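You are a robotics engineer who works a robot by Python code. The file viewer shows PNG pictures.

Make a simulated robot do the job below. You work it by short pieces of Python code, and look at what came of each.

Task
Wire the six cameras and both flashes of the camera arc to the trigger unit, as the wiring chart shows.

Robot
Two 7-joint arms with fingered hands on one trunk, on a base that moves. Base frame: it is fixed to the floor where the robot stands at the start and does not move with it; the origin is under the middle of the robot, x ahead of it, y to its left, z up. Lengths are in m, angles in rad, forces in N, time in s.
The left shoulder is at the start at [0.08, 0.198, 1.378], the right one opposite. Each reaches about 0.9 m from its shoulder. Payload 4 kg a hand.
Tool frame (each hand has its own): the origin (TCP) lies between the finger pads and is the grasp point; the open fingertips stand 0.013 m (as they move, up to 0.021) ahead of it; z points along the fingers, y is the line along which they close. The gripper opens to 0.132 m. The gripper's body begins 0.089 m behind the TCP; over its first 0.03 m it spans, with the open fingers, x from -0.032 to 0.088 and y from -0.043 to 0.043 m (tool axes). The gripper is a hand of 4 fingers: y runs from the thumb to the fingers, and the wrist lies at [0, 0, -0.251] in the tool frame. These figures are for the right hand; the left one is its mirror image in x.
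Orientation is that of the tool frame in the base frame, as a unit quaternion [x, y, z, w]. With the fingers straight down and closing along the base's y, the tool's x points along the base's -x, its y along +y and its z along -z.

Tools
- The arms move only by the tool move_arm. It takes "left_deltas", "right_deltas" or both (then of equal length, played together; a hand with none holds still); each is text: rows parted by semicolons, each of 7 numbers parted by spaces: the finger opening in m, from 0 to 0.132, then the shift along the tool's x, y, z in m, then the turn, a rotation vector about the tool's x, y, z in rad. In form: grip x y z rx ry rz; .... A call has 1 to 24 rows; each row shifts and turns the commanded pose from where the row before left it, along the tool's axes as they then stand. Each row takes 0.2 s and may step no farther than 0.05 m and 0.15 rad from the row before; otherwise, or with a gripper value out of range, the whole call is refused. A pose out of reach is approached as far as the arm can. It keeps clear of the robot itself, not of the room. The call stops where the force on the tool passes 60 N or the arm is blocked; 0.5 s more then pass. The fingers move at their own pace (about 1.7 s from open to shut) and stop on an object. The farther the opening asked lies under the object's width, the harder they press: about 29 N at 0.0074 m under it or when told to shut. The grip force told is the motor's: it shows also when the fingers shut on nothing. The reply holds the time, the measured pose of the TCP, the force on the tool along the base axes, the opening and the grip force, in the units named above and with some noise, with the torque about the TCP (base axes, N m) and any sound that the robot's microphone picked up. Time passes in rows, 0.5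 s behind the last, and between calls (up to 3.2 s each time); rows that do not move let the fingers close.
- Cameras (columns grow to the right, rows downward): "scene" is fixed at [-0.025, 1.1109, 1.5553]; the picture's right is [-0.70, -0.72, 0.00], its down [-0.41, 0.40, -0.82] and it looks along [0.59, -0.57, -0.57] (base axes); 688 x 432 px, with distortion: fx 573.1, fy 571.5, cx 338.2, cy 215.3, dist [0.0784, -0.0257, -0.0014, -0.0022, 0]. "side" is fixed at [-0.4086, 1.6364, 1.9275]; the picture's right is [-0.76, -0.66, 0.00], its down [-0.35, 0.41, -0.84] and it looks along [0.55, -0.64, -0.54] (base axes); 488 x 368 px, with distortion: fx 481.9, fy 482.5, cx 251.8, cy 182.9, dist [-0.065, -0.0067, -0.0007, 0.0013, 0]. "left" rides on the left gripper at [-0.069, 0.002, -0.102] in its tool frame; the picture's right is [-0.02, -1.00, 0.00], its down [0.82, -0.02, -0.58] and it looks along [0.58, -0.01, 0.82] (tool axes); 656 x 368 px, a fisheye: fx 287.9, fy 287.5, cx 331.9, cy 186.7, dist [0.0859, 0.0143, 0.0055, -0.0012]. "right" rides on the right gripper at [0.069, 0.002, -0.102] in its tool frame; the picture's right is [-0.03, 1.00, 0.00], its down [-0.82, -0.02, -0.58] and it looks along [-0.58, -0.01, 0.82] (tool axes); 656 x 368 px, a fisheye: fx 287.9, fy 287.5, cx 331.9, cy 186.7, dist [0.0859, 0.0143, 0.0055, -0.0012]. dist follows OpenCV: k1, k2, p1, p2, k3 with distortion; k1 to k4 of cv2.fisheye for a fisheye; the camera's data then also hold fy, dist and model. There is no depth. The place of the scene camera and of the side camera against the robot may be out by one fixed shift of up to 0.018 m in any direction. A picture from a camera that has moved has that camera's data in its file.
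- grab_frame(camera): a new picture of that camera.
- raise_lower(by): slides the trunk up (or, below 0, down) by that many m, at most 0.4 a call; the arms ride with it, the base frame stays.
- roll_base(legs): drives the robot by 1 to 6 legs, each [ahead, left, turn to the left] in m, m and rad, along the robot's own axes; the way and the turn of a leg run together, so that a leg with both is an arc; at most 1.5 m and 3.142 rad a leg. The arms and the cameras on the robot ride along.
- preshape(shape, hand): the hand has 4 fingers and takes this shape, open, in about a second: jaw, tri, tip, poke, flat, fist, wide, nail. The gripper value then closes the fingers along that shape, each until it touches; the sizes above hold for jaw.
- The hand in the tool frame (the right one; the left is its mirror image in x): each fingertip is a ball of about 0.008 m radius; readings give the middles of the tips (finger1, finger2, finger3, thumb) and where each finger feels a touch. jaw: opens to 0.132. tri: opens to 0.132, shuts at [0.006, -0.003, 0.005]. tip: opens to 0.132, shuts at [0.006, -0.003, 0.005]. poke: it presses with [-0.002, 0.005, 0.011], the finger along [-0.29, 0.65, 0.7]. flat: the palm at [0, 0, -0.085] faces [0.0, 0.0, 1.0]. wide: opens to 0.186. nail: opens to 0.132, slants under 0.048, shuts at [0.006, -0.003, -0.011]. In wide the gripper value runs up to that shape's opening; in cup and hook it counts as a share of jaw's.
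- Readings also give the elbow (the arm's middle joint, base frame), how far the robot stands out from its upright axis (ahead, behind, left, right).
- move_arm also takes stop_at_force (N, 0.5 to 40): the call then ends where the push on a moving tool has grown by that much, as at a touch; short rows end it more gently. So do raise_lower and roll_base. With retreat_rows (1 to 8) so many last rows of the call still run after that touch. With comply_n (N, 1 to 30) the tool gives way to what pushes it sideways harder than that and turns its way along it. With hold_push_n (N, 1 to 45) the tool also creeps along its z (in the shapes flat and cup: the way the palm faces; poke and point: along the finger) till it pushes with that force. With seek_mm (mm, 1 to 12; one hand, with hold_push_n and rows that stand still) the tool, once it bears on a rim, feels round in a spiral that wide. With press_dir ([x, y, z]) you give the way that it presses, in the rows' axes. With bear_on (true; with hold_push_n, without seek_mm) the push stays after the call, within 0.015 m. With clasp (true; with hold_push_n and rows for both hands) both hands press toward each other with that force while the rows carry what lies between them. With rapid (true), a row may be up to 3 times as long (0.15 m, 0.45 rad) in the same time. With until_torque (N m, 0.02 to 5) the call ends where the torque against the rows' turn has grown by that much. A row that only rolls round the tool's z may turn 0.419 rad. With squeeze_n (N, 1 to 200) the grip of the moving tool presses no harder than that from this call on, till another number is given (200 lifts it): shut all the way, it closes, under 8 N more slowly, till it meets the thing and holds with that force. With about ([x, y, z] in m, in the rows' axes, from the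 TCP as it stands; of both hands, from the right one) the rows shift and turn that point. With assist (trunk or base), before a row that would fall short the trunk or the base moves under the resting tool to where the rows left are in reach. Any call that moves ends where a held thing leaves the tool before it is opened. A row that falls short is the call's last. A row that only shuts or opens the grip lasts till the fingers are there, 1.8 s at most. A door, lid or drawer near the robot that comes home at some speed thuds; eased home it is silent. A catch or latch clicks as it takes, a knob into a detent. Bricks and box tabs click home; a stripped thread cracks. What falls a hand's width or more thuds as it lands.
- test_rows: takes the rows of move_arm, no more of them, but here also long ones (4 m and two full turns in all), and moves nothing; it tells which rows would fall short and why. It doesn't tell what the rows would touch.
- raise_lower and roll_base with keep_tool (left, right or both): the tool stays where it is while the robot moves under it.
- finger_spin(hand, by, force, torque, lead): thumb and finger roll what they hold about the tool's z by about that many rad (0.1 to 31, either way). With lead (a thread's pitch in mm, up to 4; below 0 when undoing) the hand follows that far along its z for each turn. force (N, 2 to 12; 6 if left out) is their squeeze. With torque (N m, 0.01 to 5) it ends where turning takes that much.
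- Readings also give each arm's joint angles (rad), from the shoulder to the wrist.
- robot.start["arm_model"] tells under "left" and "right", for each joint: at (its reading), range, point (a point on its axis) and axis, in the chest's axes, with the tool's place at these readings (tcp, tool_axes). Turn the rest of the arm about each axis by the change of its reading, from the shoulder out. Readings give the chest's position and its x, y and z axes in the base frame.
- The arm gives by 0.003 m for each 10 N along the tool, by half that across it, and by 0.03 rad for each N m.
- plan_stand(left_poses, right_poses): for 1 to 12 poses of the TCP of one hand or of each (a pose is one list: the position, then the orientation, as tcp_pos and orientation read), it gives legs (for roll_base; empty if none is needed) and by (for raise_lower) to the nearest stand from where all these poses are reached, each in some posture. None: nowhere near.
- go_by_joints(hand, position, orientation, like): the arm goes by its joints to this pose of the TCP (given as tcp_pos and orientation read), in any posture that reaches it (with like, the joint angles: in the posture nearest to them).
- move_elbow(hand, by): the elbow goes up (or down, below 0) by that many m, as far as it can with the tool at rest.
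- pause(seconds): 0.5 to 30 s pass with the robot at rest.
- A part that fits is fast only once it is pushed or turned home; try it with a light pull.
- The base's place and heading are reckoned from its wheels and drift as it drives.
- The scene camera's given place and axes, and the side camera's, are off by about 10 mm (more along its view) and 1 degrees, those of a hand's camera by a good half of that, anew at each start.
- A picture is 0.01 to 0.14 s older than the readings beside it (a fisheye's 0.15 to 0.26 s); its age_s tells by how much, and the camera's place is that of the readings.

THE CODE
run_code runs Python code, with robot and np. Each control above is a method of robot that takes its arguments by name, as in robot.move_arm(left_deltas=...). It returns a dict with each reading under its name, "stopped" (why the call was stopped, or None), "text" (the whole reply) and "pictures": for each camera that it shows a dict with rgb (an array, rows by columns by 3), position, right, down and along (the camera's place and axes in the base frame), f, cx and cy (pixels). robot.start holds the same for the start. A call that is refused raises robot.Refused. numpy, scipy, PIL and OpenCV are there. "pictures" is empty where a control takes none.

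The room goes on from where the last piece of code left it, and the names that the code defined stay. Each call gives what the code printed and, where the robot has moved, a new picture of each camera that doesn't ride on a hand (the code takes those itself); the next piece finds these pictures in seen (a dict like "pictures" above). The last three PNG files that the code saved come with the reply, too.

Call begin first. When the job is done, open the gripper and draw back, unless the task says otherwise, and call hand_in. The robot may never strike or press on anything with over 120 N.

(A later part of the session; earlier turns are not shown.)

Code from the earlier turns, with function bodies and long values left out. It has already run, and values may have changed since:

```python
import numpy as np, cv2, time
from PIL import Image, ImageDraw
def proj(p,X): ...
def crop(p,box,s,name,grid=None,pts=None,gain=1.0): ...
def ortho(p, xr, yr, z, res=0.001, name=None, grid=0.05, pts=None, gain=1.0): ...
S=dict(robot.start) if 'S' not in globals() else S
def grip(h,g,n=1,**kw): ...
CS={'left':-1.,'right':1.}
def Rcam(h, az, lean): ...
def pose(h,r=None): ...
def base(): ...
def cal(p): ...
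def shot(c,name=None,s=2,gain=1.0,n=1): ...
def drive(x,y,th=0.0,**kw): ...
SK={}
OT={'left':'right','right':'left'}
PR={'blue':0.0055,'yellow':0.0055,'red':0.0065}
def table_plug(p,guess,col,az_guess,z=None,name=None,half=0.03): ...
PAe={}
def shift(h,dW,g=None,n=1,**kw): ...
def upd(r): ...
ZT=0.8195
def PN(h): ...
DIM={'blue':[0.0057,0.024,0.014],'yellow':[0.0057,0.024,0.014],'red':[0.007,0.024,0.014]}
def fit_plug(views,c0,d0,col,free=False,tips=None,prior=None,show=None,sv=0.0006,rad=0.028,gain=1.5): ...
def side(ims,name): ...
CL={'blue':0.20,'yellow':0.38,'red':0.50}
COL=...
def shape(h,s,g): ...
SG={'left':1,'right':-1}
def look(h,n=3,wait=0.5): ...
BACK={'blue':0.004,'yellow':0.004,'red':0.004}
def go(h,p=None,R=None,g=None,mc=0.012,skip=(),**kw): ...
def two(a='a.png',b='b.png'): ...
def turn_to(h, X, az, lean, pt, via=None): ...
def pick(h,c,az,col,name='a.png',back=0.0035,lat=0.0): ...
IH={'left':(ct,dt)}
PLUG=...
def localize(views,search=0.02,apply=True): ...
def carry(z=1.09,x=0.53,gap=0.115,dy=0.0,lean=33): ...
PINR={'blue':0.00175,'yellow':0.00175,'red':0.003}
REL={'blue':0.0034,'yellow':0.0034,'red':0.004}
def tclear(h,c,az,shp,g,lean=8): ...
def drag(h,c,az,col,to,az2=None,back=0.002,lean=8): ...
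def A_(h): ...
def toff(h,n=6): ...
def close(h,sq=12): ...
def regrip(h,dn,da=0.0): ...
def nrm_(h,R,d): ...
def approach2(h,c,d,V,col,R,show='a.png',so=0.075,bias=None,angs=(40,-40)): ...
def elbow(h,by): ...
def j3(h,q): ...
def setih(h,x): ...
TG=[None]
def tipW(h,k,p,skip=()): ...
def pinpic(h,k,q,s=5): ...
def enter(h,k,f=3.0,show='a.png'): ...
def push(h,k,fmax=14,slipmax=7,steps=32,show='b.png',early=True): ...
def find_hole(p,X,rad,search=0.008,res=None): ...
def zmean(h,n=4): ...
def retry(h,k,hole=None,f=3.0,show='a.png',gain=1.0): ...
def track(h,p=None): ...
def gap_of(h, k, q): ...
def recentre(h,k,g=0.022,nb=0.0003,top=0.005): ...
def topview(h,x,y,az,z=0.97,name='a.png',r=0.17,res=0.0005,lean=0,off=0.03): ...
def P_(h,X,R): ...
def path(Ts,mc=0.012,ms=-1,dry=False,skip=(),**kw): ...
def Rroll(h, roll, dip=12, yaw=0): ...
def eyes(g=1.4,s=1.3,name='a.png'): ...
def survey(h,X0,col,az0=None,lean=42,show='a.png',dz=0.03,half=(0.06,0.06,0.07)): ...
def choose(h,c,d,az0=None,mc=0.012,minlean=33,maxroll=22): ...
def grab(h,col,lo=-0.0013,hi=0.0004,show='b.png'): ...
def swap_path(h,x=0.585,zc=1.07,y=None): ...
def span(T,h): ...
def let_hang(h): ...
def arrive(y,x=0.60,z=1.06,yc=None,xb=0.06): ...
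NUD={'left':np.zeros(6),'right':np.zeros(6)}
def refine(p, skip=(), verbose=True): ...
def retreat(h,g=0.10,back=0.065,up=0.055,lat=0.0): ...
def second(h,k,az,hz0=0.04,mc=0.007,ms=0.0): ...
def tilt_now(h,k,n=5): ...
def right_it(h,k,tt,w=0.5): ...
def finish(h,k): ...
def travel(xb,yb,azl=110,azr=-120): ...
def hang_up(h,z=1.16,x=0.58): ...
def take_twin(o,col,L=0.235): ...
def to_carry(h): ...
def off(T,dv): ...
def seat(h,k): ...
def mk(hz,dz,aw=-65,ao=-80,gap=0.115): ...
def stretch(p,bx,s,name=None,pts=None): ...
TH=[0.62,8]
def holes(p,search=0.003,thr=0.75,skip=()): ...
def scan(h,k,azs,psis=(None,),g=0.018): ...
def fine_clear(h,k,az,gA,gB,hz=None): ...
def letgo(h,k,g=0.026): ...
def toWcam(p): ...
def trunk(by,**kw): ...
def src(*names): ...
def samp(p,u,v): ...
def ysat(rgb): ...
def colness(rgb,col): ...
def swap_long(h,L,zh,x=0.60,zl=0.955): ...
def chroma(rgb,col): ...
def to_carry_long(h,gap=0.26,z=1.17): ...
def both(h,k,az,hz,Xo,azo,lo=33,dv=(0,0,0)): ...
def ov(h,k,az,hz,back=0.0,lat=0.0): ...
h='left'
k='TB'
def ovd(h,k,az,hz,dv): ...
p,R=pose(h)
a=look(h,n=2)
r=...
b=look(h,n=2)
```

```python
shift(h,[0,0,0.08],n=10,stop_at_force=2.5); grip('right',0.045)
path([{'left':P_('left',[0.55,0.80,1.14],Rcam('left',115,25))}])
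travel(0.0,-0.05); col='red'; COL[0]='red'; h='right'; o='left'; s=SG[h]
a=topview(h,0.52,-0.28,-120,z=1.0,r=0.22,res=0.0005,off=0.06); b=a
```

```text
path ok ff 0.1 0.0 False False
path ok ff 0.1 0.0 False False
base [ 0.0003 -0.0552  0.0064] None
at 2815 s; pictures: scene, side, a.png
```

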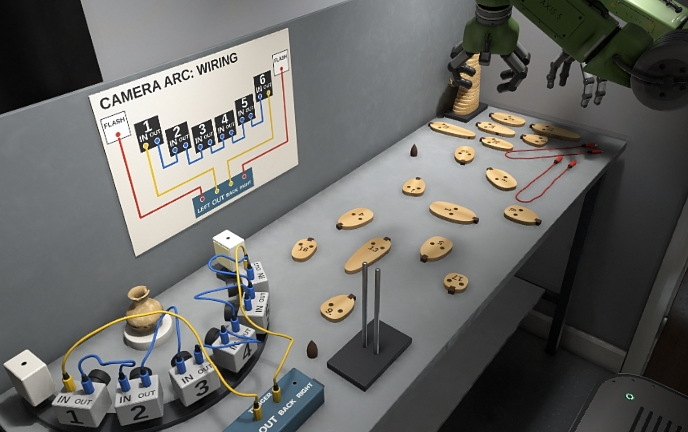

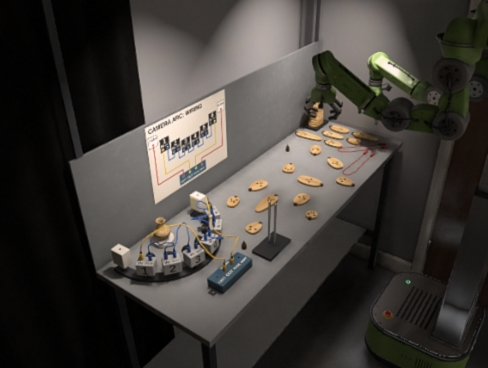

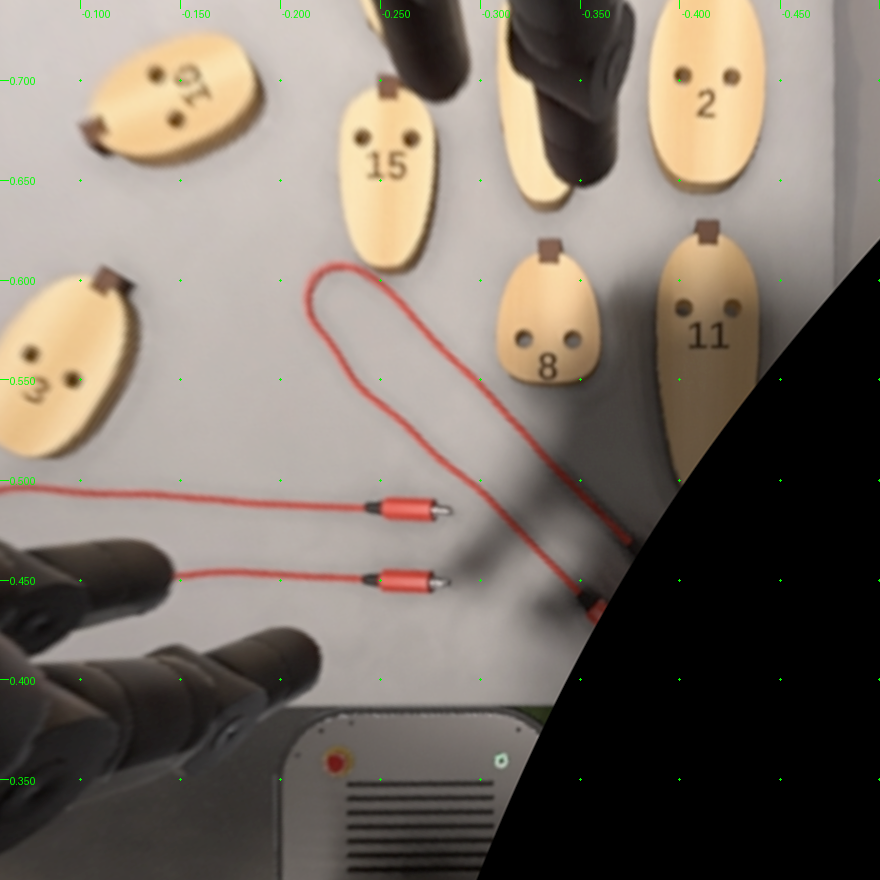

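```python
grip(h,0.08); V=[]
for X,az_,ln in (([0.452,-0.262,0.865],-90,0),([0.452,-0.275,0.87],-90,20),([0.445,-0.265,0.865],-160,10)):
    turn_to(h,X,az_,ln,PN(h)); V.append(look(h,n=5))
ims=[]
for p in V:
    q=cal(p); u=proj(q,np.array([0.451,-0.266,ZT+0.006])); ims.append(crop(p,(u[0]-50,u[1]-55,u[0]+50,u[1]+55),5,None,grid=10,gain=1.3))
side(ims,'a.png')
ims=[ortho(p,(0.43,0.505),(-0.30,-0.225),ZT+0.0055,0.00015,'b.png',gain=1.2) or Image.open('b.png').copy() for p in V]
```

```text
at 2823 s; pictures: scene, side, a.png, b.png
```

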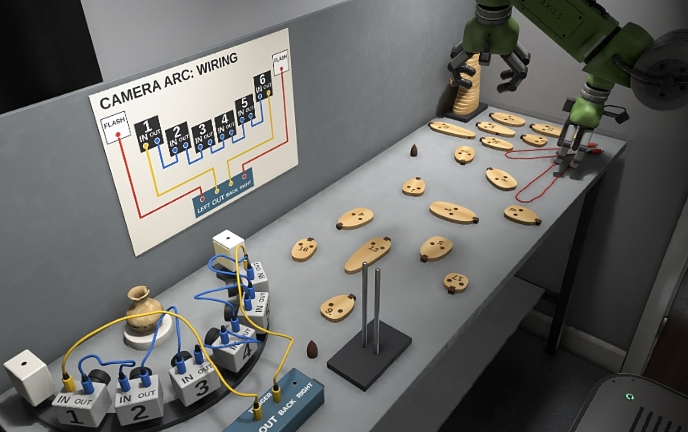

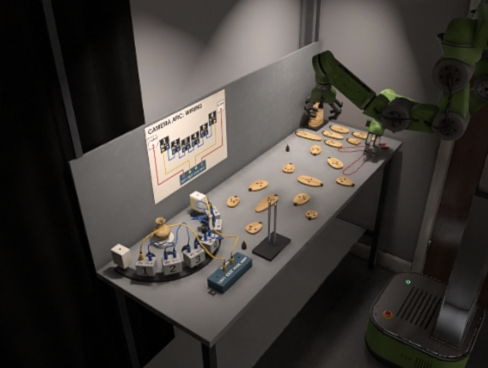

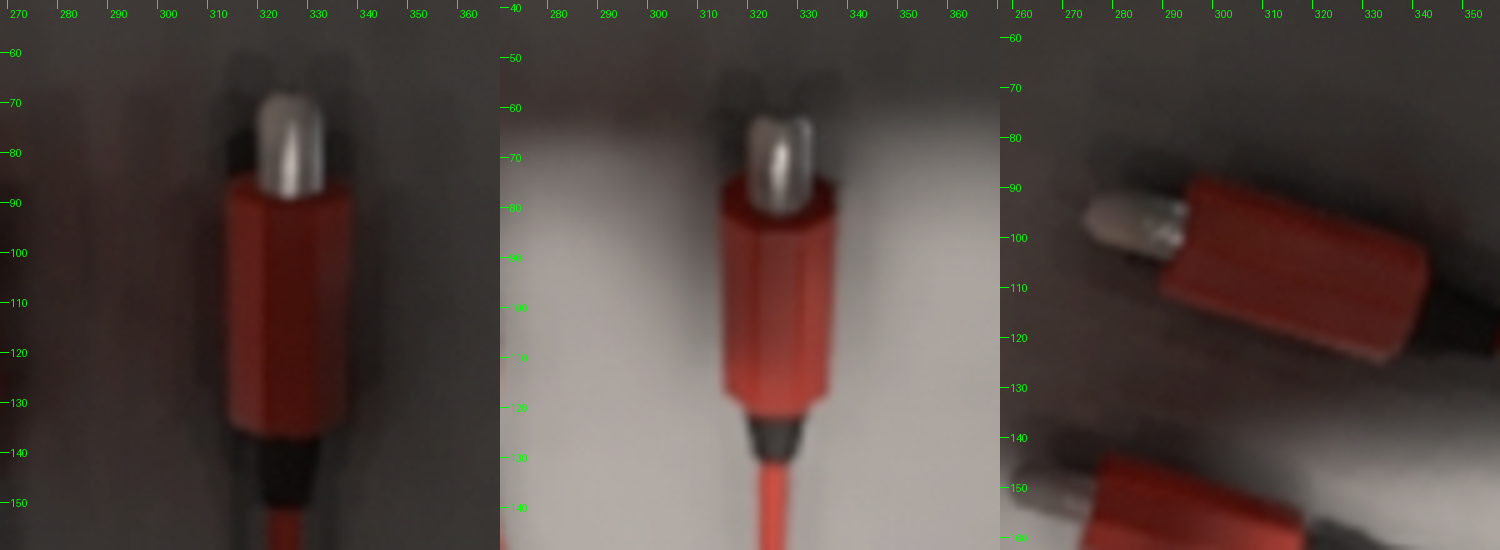

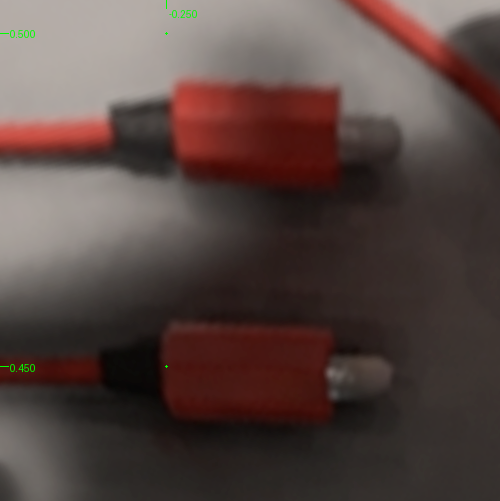

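```python
code=open('lib41.py').read().replace("return R-(G+B)/2","return R-1.6*G+0.6*B")
open('lib44.py','w').write(code); exec(code)
DIM['red']=[0.006,0.024,0.0095]; PINR['red']=0.00275; PR['red']=0.0058; REL['red']=0.0034; BACK['red']=0.0065; CAP['red']=0.6
c,d,info=fit_plug(V,[0.449,-0.262,ZT+0.006],[0,-1,0],col,free=True,show='a.png',rad=0.022); print(c,d,info)
for p in V: table_plug(p,(0.449,-0.262),col,-90)
print(colness(V[0]['rgb'],col)[100:130:6,312:342:3].round(2)); print(colness(V[1]['rgb'],col)[90:120:6,312:342:3].round(2))
```

```text
[ 0.4487 -0.2623  0.8251] [-0.0433 -0.9982  0.041 ] {'r': 0.00592, 'L': 0.02242, 'use': [0, 1, 2], 'med': [0.18, 0.14, 0.17], 'off': [[0.6, 0.3, 0.1], [0.0, 0.0, 0.2], [-0.1, 0.0, -0.3]]}
plug [ 0.4485 -0.2623] az -93.9 L 0.0256 W 0.0121
plug [ 0.4486 -0.2599] az -93.2 L 0.0260 W 0.0116
plug [ 0.4492 -0.262 ] az -92.0 L 0.0255 W 0.0145
[[0.28 0.67 0.85 0.84 0.82 0.8  0.87 0.65 0.62 0.3 ]
 [0.28 0.7  0.83 0.86 0.84 0.84 0.8  0.57 0.49 0.27]
 [0.29 0.64 0.82 0.87 0.84 0.82 0.79 0.55 0.46 0.23]
 [0.23 0.64 0.82 0.89 0.84 0.79 0.79 0.54 0.44 0.16]
 [0.13 0.57 0.79 0.83 0.8  0.82 0.82 0.5  0.42 0.14]]
[[0.05 0.4  0.76 0.85 0.75 0.69 0.82 0.8  0.7  0.09]
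 [0.03 0.34 0.75 0.88 0.77 0.74 0.85 0.81 0.67 0.07]
 [0.03 0.29 0.76 0.9  0.78 0.75 0.89 0.84 0.6  0.06]
 [0.02 0.29 0.85 0.93 0.81 0.81 0.93 0.89 0.56 0.05]
 [0.01 0.3  0.93 1.01 0.88 0.88 0.98 0.93 0.44 0.03]]
at 2823 s; pictures: a.png
```

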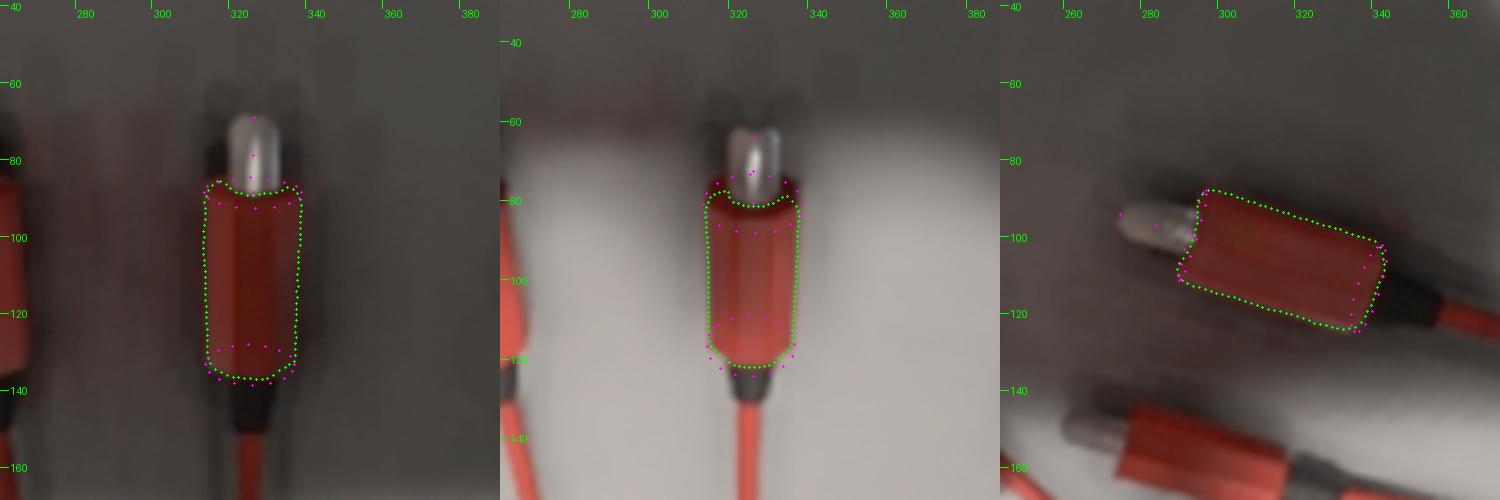

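```python
turn_to(h,[0.449,-0.262,0.875],-93,8,PAe[h])
c1,az1=drag(h,np.array([0.4487,-0.2623,ZT+0.006]),-93,col,(0.424,-0.260),az2=-100)
pick(h,c1,az1,col)
```

```text
plug [ 0.4493 -0.2624] az -92.7 L 0.0255 W 0.0121
touch at 0.8303 True
held True 3.0
held True
plug [ 0.4248 -0.2586] az -100.5 L 0.0259 W 0.0119
plug [ 0.4243 -0.2589] az -100.9 L 0.0263 W 0.0119
plug [ 0.4243 -0.2575] az -100.4 L 0.0270 W 0.0120
nails down at 0.8294 None
held True 12.0 [[0.018, 0.005, -0.0108], None, None, [0.0195, -0.0068, -0.011]]
at 2855 s; pictures: scene, side, a.png
```

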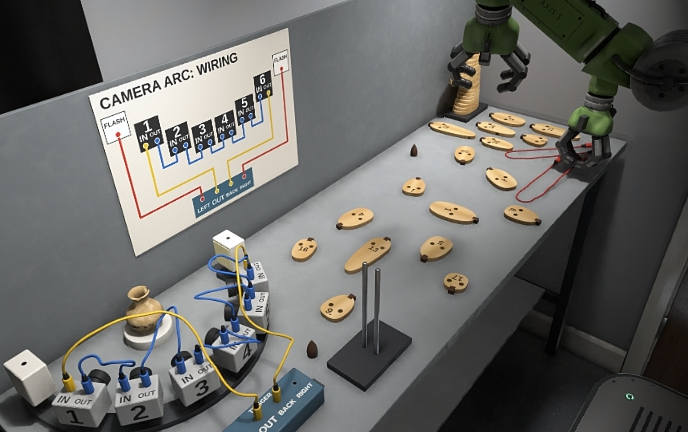

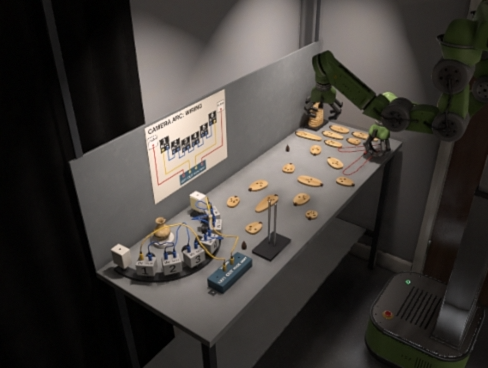

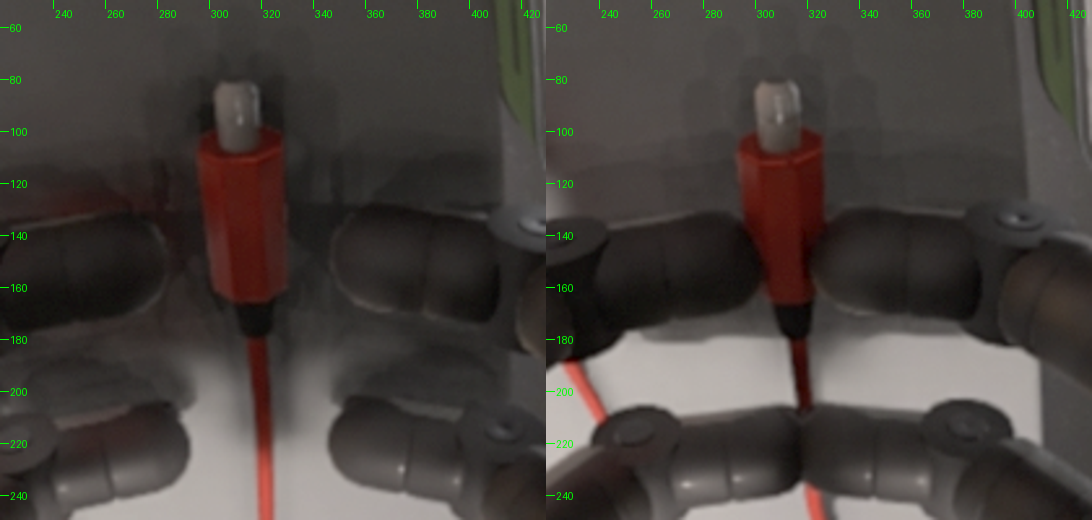

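```python
IH[h]=(PN(h)+np.array([CS[h]*0.0035,0,0]),np.array([CS[h]*np.sin(np.radians(98)),0,np.cos(np.radians(98))]))
Ts=[{h:P_(h,[0.44,-0.225,0.94],Rcam(h,255,4))},{h:P_(h,[0.46,-0.19,0.99],Rcam(h,200,-2))},{h:P_(h,[0.475,-0.17,1.03],Rcam(h,145,-12))},{h:P_(h,[0.49,-0.16,1.07],Rcam(h,95,-32))},{h:P_(h,[0.50,-0.17,1.13],Rroll(h,0))}]
T2=[{h:P_(h,[0.495,-0.19,1.30],Rroll(h,0))},{h:P_(h,[0.50,-0.19,1.40],Rroll(h,0))},{h:P_(h,[0.55,-0.115,1.425],Rroll(h,0,yaw=-10))}]
path(Ts+T2,dry=True); path(Ts); a,b=eyes()
```

```text
0 [0.0366, 'table', 0.0, 9.0] {'right': array([-0.07, -0.38,  0.94,  1.26,  0.87, -2.24, -1.99])}
1 [0.1147, 'table', 0.0, 9.0] {'right': array([-0.16, -0.29,  1.2 ,  0.92,  0.88, -2.37, -0.87])}
2 [0.1621, 'table', 0.0002, 9.0] {'right': array([-0.09, -0.16,  1.45,  0.45,  1.08, -2.43,  0.1 ])}
3 [0.1956, 'table', 0.0001, 9.0] {'right': array([ 0.13, -0.33,  1.66,  0.38,  1.37, -2.26,  0.71])}
4 [0.1614, 'wall', 0.0, 9.0] {'right': array([ 0.37, -0.1 ,  1.45,  0.03,  2.19, -2.4 ,  0.64])}
5 [0.1414, 'wall', 0.0002, 9.0] {'right': array([ 0.41, -0.14,  1.66,  0.32,  2.62, -2.71,  1.36])}
6 [0.1414, 'wall', 0.0001, 9.0] {'right': array([ 0.41,  0.06,  1.66,  0.36,  2.75, -2.73,  1.64])}
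7 [0.154, 'wall', 0.0001, 9.0] {'right': array([ 0.23,  0.04,  1.62,  0.55,  2.19, -2.16,  1.37])}
path ok ff 0.0 11.8 False True
at 2870 s; pictures: scene, side, a.png
```

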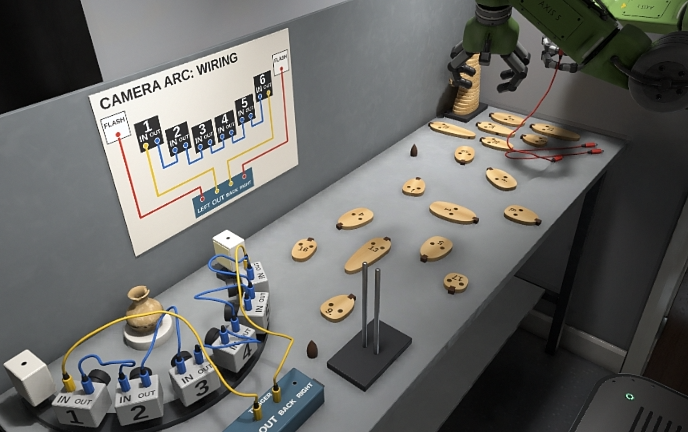

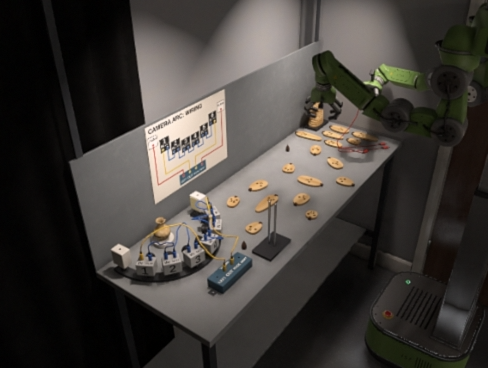

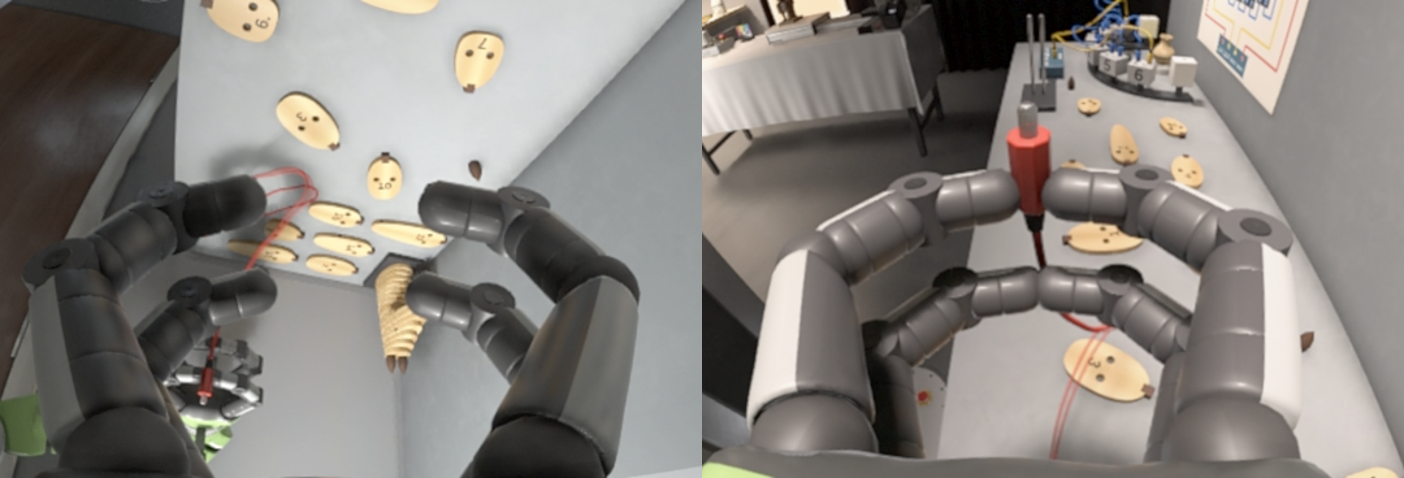

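```python
path(T2[:1],ds=0.012); path(T2[1:],ds=0.008)
drive(0.05,0.12); yb=base()[1]; path([{h:P_(h,[0.60,yb-0.06,1.425],Rroll(h,0,yaw=-10))}],ds=0.01)
upd(robot.pause(seconds=4)); shape(o,'nail',0.03); L=0.485
go(o,*P_(o,A_(h)+[0,-s*0.16,-L+0.075],Rcam(o,-s*95,40)),quiet=True)
c,d,V=survey(o,A_(h)+[0,0,-L],col); print(A_(h))
```

```text
path ok ff 0.1 12.0 False True
path ok ff 0.1 12.1 False True
base [ 0.0474  0.1219 -0.0006] None
path ok ff 0.1 11.6 False True
found [0.6003 0.0686 0.952 ] thick 0.0055 14
[0.6007 0.0683 0.9524] [-0.0066  0.0267 -0.9996] tilt 2 az 104 [0.12, 0.12, 0.18] 3
[0.6022 0.0666 1.4239]
at 2899 s; pictures: scene, side, a.png
```

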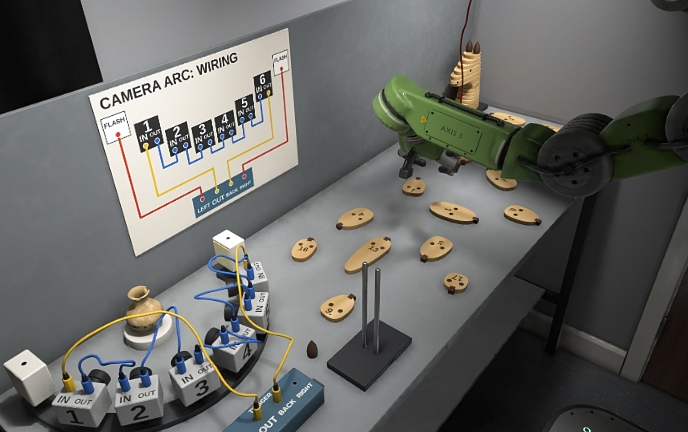

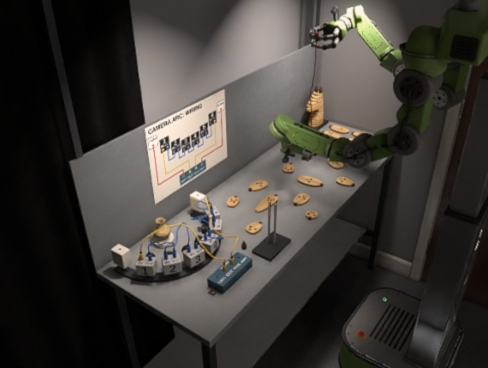

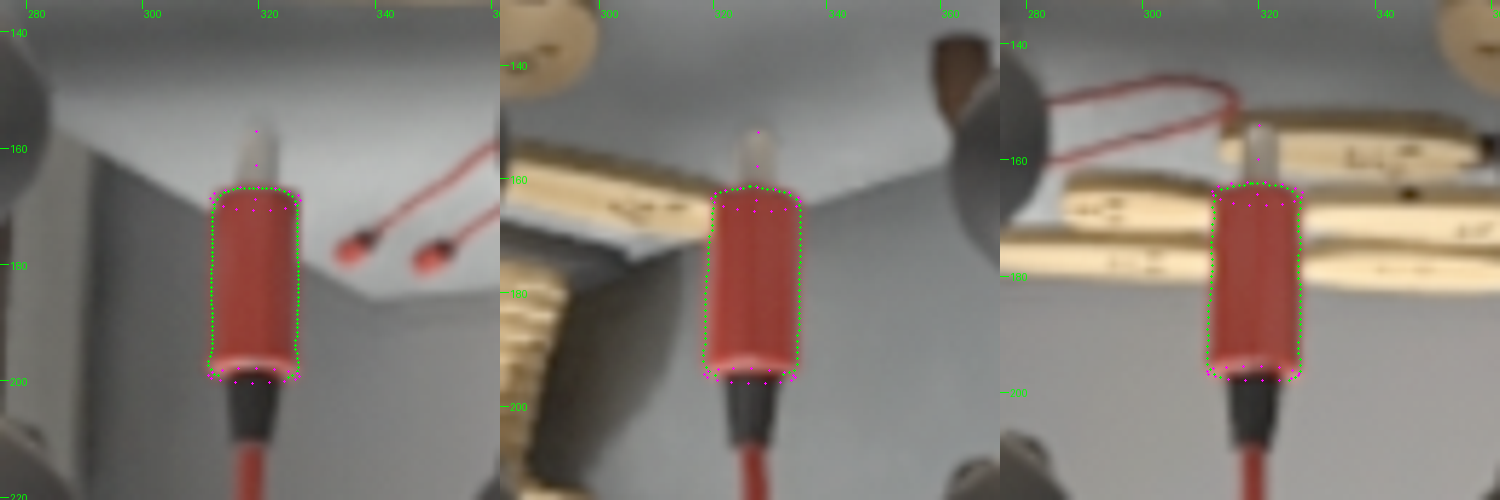

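```python
CL['red']=0.435
c,d,n_=approach2(o,c,d,V,col,choose(o,c,d),angs=())
x=grab(o,col); two()
Ts=swap_long(h,0.43,1.425); path(Ts,dry=True); print([round(span(T,h),3) for T in Ts],S['left_finger_force'])
```

```text
grasp da 0 psi 36 lean 34 roll 0 clear 0.130
[0.6007 0.0684 0.9518] [-0.0031  0.0261 -0.9997] [0.14, 0.12, 0.22, 0.2, 0.19] [[-0.1, 0.1, 0.1], [-0.2, -0.1, -0.0], [0.4, 0.4, -1.3], [-0.3, -0.0, 0.1], [0.8, -0.3, 0.7]]
to do: y 0.0009 axial 0.0000 n 0.0004 | psi 36 [0.21]
held True ff 11.7 touch n,x,z mm [-2.3 -0.1  3.8]
held True ff 12.3 touch n,x,z mm [0.7 1.3 0.7]
held True ff 11.5 touch n,x,z mm [0.3 0.9 0.8]
(body only psi 35.0) left own: psi 36.2 side -0.7 s 5.0 n 0.4 y -1.4 | vf 111.4 vb 170.2 w 27.1 27.9 end [329.   97.9] sc 0.35 res [-0.7  0.2  0.3  0.  -0.  -0.1]
0 [0.1389, 'table', 0.0, -0.0339] {'right': array([ 0.24,  0.01,  1.55,  0.45,  2.38, -2.39,  1.29]), 'left': array([-0.09,  0.13,  0.78,  0.91,  1.31, -1.99, -2.33])}
1 [0.0793, 'other', 0.0, 0.1002] {'right': array([ 0.26, -0.14,  1.28,  0.53,  2.25, -2.34,  0.75]), 'left': array([ 0.01,  0.26,  1.06,  0.74,  1.7 , -2.35, -1.99])}
2 [0.0852, 'other', 0.0001, 0.1494] {'right': array([ 0.25, -0.07,  1.01,  0.64,  2.19, -2.28,  0.  ]), 'left': array([-0.  ,  0.37,  1.08,  0.66,  1.77, -2.36, -1.92])}
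3 [0.1338, 'other', 0.0, 0.0583] {'right': array([ 0.22,  0.15,  0.57,  0.66,  2.07, -2.16, -1.06]), 'left': array([-0.01,  0.41,  1.11,  0.63,  1.81, -2.37, -1.88])}
4 [0.1155, 'table', 0.0002, 0.0341] {'right': array([ 0.19,  0.29,  0.33,  0.69,  2.04, -2.1 , -1.93]), 'left': array([-0.01,  0.39,  1.18,  0.62,  1.86, -2.41, -1.81])}
5 [0.077, 'table', 0.0, 0.0146] {'right': array([ 0.18,  0.47,  0.1 ,  0.64,  2.04, -2.06, -2.84]), 'left': array([-0.01,  0.24,  1.35,  0.67,  1.93, -2.48, -1.7 ])}
[np.float64(0.293), np.float64(0.14), np.float64(0.206), np.float64(0.307), np.float64(0.341), np.float64(0.365)] 11.5
at 2936 s; pictures: scene, side, a.png
```

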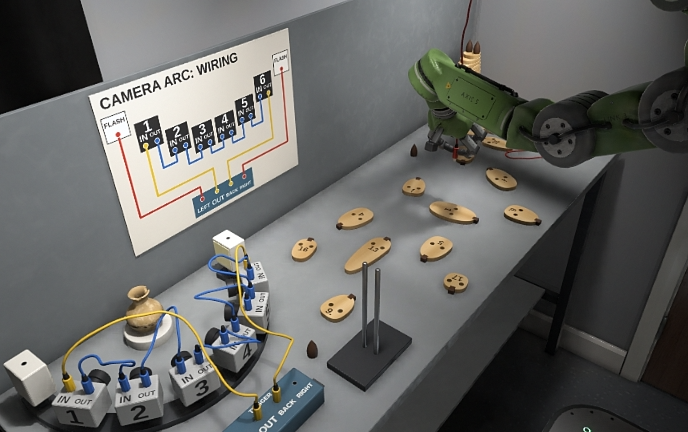

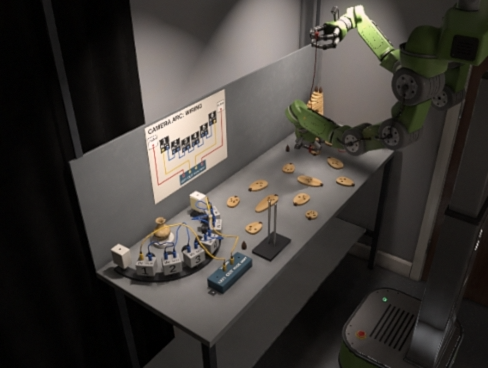

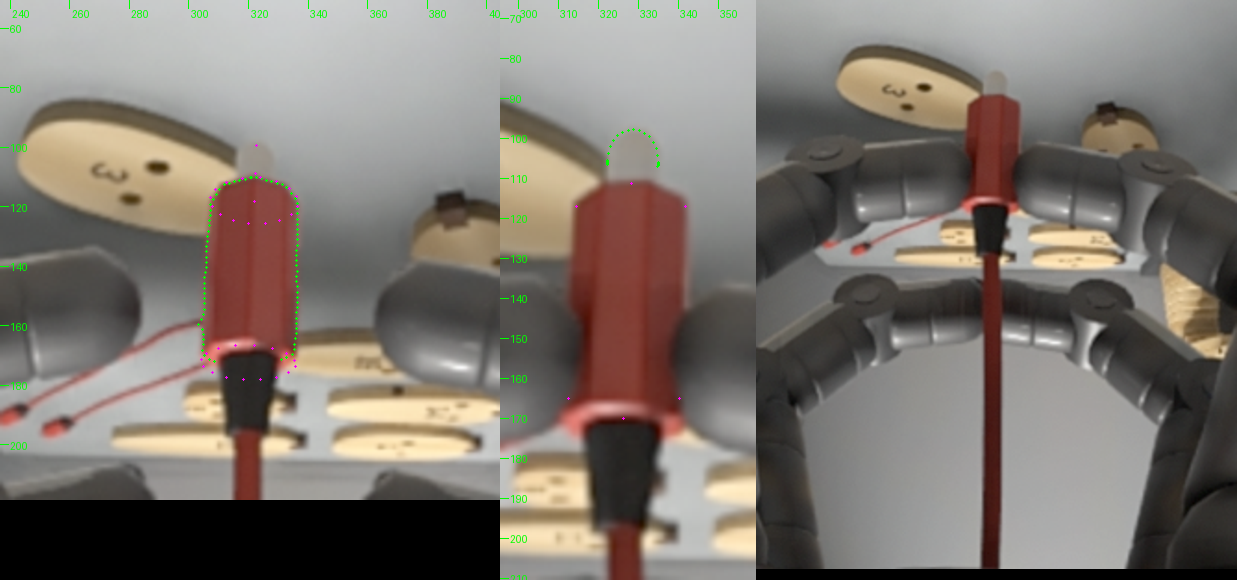

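```python
def swap_wide(h,zt=1.295):
    o=OT[h]; s=SG[h]; y=base()[1]; Ro=lambda l:Rcam(o,-s*90,l)
    return [{h:P_(h,[0.59,y+s*0.08,1.35],Rroll(h,0)),o:P_(o,[0.61,y-s*0.05,1.04],Ro(38))},
            {h:P_(h,[0.58,y+s*0.14,1.22],Rroll(h,10)),o:P_(o,[0.605,y-s*0.13,1.15],Ro(40))},
            {h:P_(h,[0.575,y+s*0.14,1.12],Rroll(h,45)),o:P_(o,[0.605,y-s*0.13,1.21],Ro(44))},
            {h:P_(h,[0.575,y+s*0.10,1.035],Rroll(h,90)),o:P_(o,[0.605,y-s*0.09,zt-0.035],Ro(48))},
            {h:P_(h,[0.585,y+s*0.07,0.985],Rroll(h,135)),o:P_(o,[0.61,y-s*0.045,zt-0.01],Ro(50))},
            {h:P_(h,[0.595,y+s*0.05,0.955],Rroll(h,180,dip=10)),o:P_(o,[0.61,y-s*0.02,zt],Ro(50))}]
Ts=swap_wide(h); print([round(span(T,h),3) for T in Ts]); path(Ts,dry=True); path(Ts[:4]); a,b=eyes()
```

```text
[np.float64(0.286), np.float64(0.254), np.float64(0.287), np.float64(0.31), np.float64(0.335), np.float64(0.36)]
0 [0.1393, 'table', 0.0, -0.0342] {'right': array([ 0.26,  0.07,  1.5 ,  0.41,  2.39, -2.41,  1.28]), 'left': array([-0.03,  0.1 ,  0.88,  0.85,  1.45, -2.19, -2.19])}
1 [0.1992, 'panel', 0.0, 0.0968] {'right': array([ 0.38,  0.05,  1.26,  0.38,  2.44, -2.58,  0.91]), 'left': array([ 0.15,  0.09,  1.24,  0.66,  1.84, -2.61, -1.9 ])}
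2 [0.1831, 'horse', 0.0001, 0.0684] {'right': array([ 0.37,  0.16,  0.85,  0.53,  2.32, -2.5 ,  0.08]), 'left': array([ 0.18,  0.14,  1.4 ,  0.49,  2.01, -2.7 , -1.78])}
3 [0.1547, 'table', 0.0001, 0.0522] {'right': array([ 0.29,  0.29,  0.45,  0.67,  2.14, -2.28, -0.96]), 'left': array([ 0.13,  0.19,  1.46,  0.45,  2.06, -2.66, -1.69])}
4 [0.1205, 'table', 0.0, 0.0392] {'right': array([ 0.22,  0.42,  0.2 ,  0.7 ,  2.05, -2.14, -1.92]), 'left': array([ 0.04,  0.24,  1.42,  0.48,  2.01, -2.56, -1.67])}
5 [0.077, 'table', 0.0, 0.0197] {'right': array([ 0.18,  0.53,  0.01,  0.66,  2.03, -2.06, -2.85]), 'left': array([-0.01,  0.27,  1.41,  0.5 ,  1.96, -2.52, -1.65])}
path ok ff 11.7 12.1 True True
at 2947 s; pictures: scene, side, a.png
```

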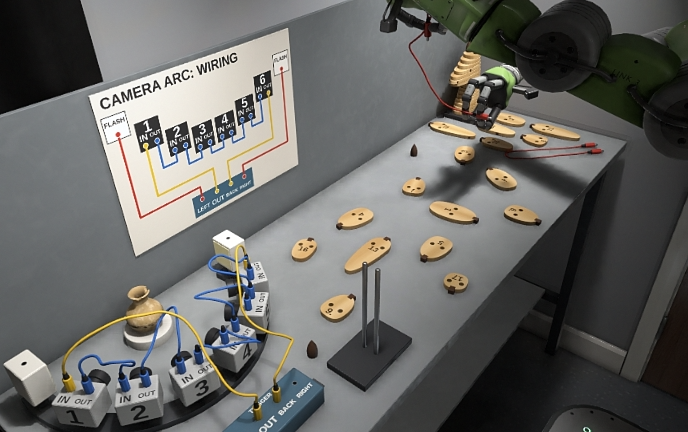

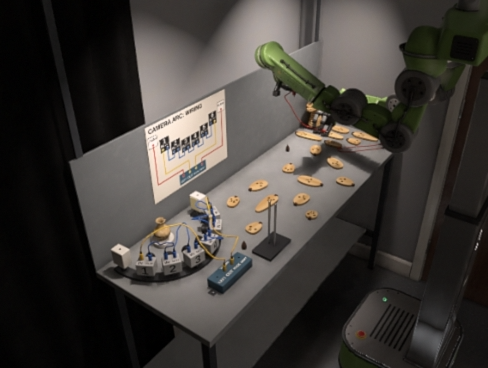

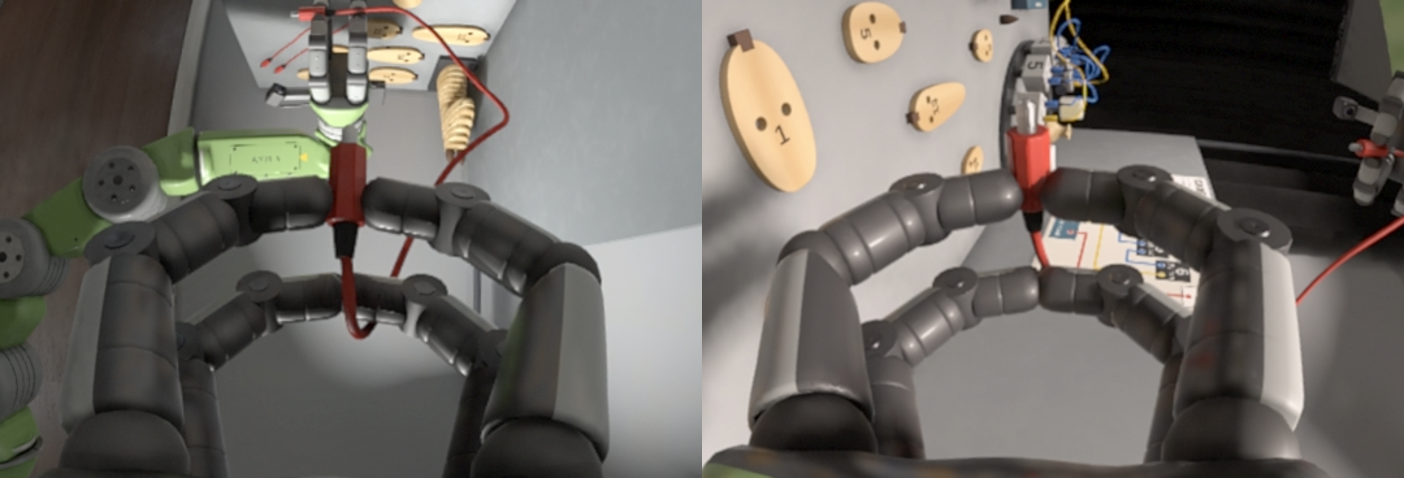

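```python
path(Ts[4:]); a,b=eyes(name='b.png')
X=let_hang(h); print(X,A_(o))
c,d,V=survey(h,X+[0.015,-s*0.02,-0.015],col)
```

```text
path ok ff 12.0 12.1 True True
[0.5948 0.0731 0.9549] [0.61   0.1428 1.2962]
found [0.6218 0.0918 0.929 ] thick 0.0056 11
[0.6224 0.093  0.9304] [ 0.0504 -0.0318 -0.9982] tilt 3 az -32 [0.1, 0.19, 0.1] 3
at 2970 s; pictures: scene, side, b.png, a.png
```

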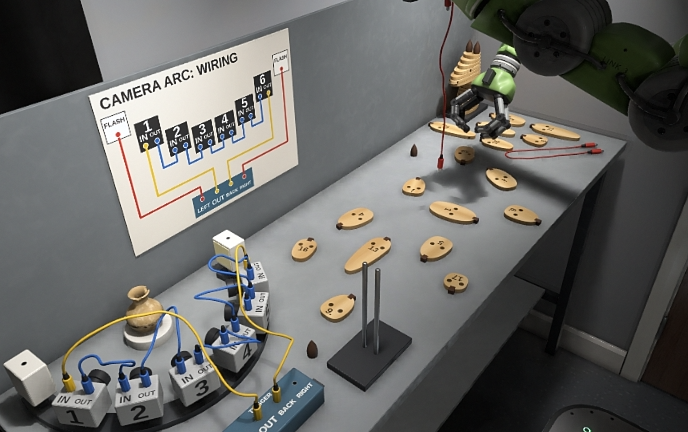

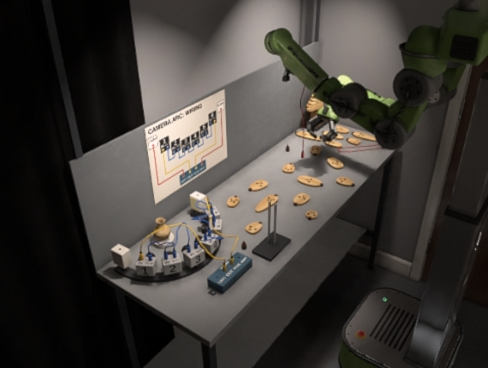

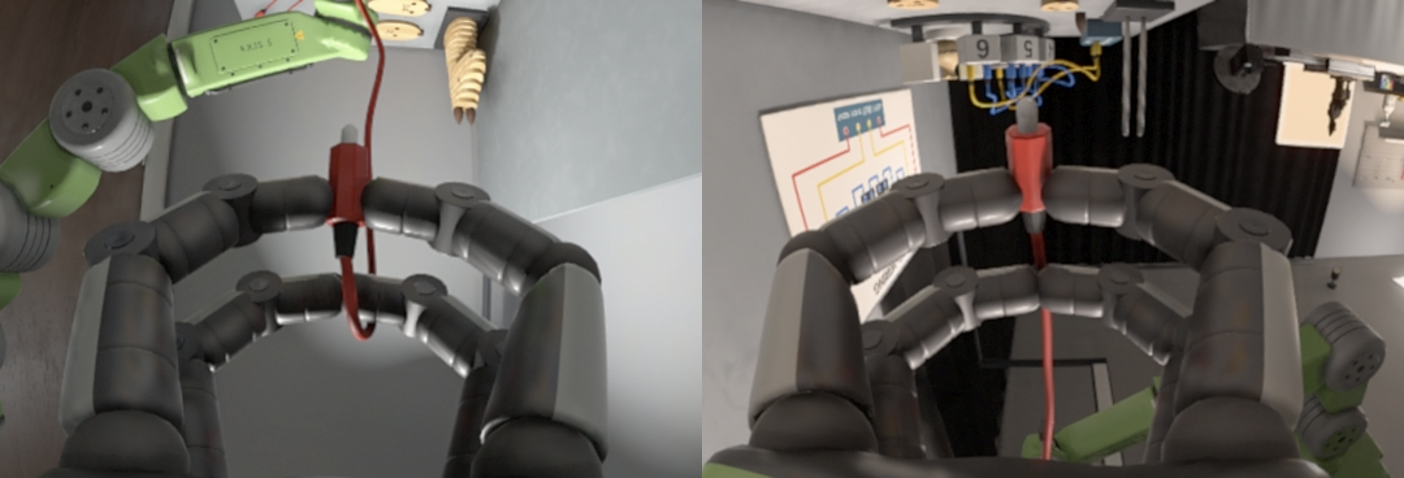

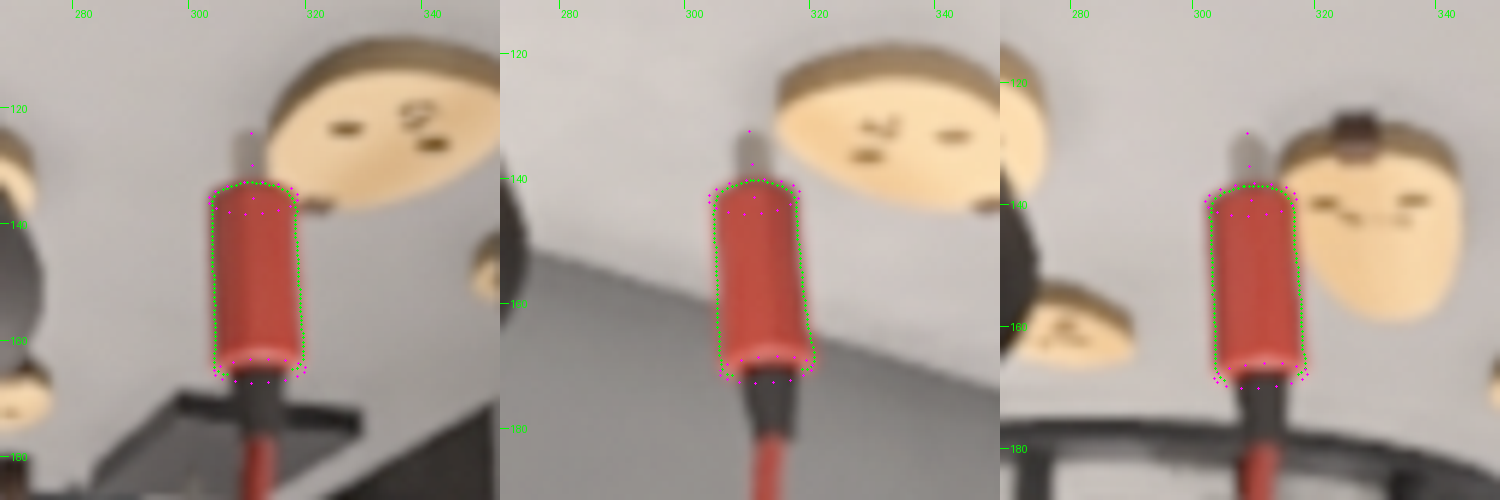

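```python
c,d,n_=approach2(h,c,d,V,col,choose(h,c,d),angs=())
x=grab(h,col); two(); print(S['left_finger_force'],S['right_finger_force'])
```

```text
grasp da 0 psi 36 lean 34 roll -3 clear 0.106
[0.6228 0.0936 0.93  ] [ 0.0529 -0.0312 -0.9981] [0.1, 0.19, 0.1, 0.12, 0.17] [[0.8, 0.4, 0.5], [-0.2, 0.1, -0.2], [0.3, -0.3, -0.4], [-0.5, 0.0, 0.1], [0.0, -0.2, -0.1]]
to do: y 0.0001 axial 0.0009 n -0.0012 | psi 35 [0.15]
held True ff 11.7 touch n,x,z mm [-2.7  0.1  4.8]
held True ff 11.5 touch n,x,z mm [0.4 1.  0.8]
(body only psi 33.8) right own: psi 34.7 side -1.0 s 5.6 n 0.5 y -1.0 | vf 105.3 vb 162.3 w 25.4 32.2 end [311.8  93.3] sc 0.47 res [-0.6  0.2  0.2 -0.1  0.2  0. ]
11.8 11.5
at 2997 s; pictures: scene, side, a.png
```

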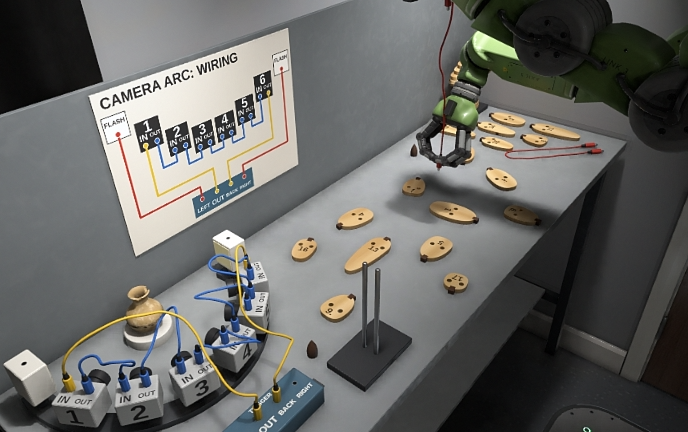

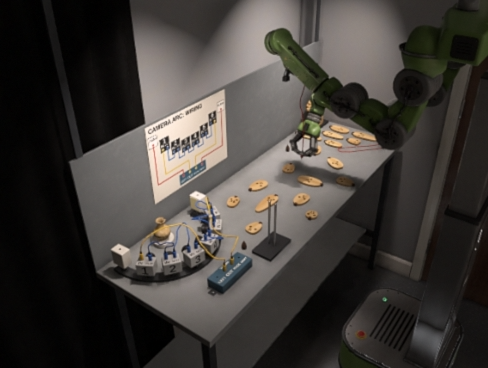

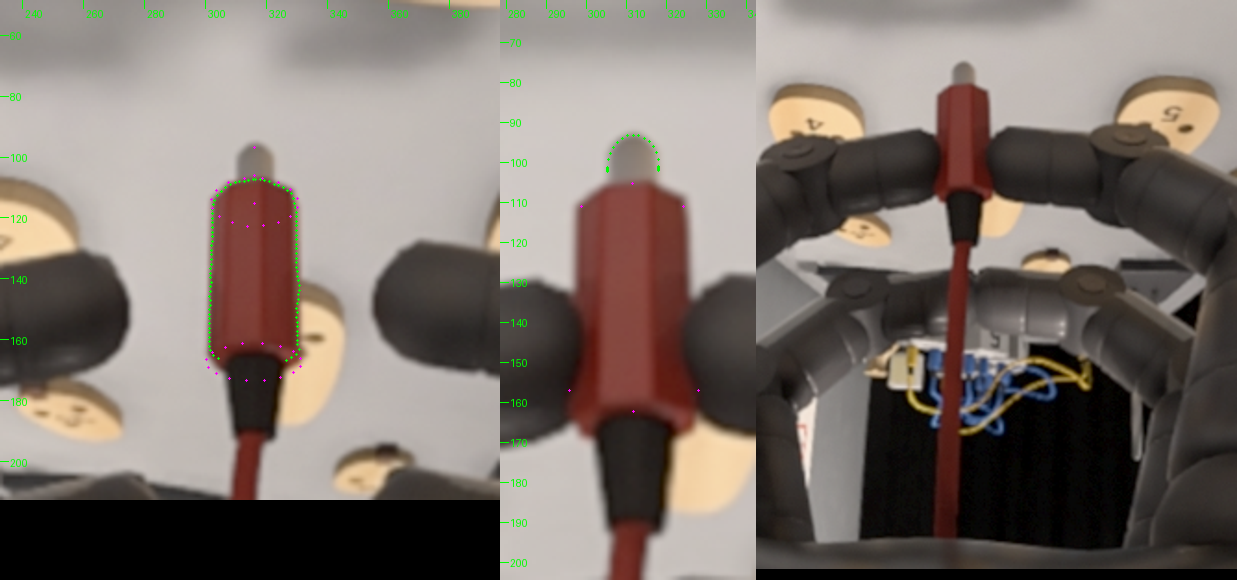

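```python
yb=base()[1]
Ts=[{'right':P_('right',[0.61,yb-0.09,1.03],Rcam('right',-93,35)),'left':P_('left',[0.61,yb+0.07,1.28],Rcam('left',92,46))},
    {'right':P_('right',[0.60,yb-0.14,1.13],Rcam('right',-95,35)),'left':P_('left',[0.60,yb+0.13,1.23],Rcam('left',95,40))},carry(z=1.20,x=0.56,gap=0.32,lean=35)]
path(Ts,ms=-0.03); a,b=eyes(name='b.png')
drive(0.08,0.84); NUD['left'][:]=0; NUD['right'][:]=0; TG[0]=None
path([{'left':P_('left',[0.70,1.02,1.13],Rcam('left',105,26)),'right':P_('right',[0.56,0.70,1.15],Rcam('right',-100,22))}],ms=0.0)
a=look('left'); b=shot('right',n=3); localize([a,b])
side([crop(q,(60,0,600,368),1.3,None,gain=1.3,pts=proj(cal(q),np.array([SK[k] for k in SK if k not in PLUG]))) for q in (a,b)],'a.png')
print(S['left_finger_force'],S['right_finger_force'])
```

```text
path ok ff 11.8 12.3 True True
base [0.0794 0.8534 0.0014] None
path ok ff 12.2 12.0 True True
coarse shift [ 0.005 -0.005 -0.   ] score 1.26
few holes 1
11.8 12.5
at 3011 s; pictures: scene, side, b.png, a.png
```

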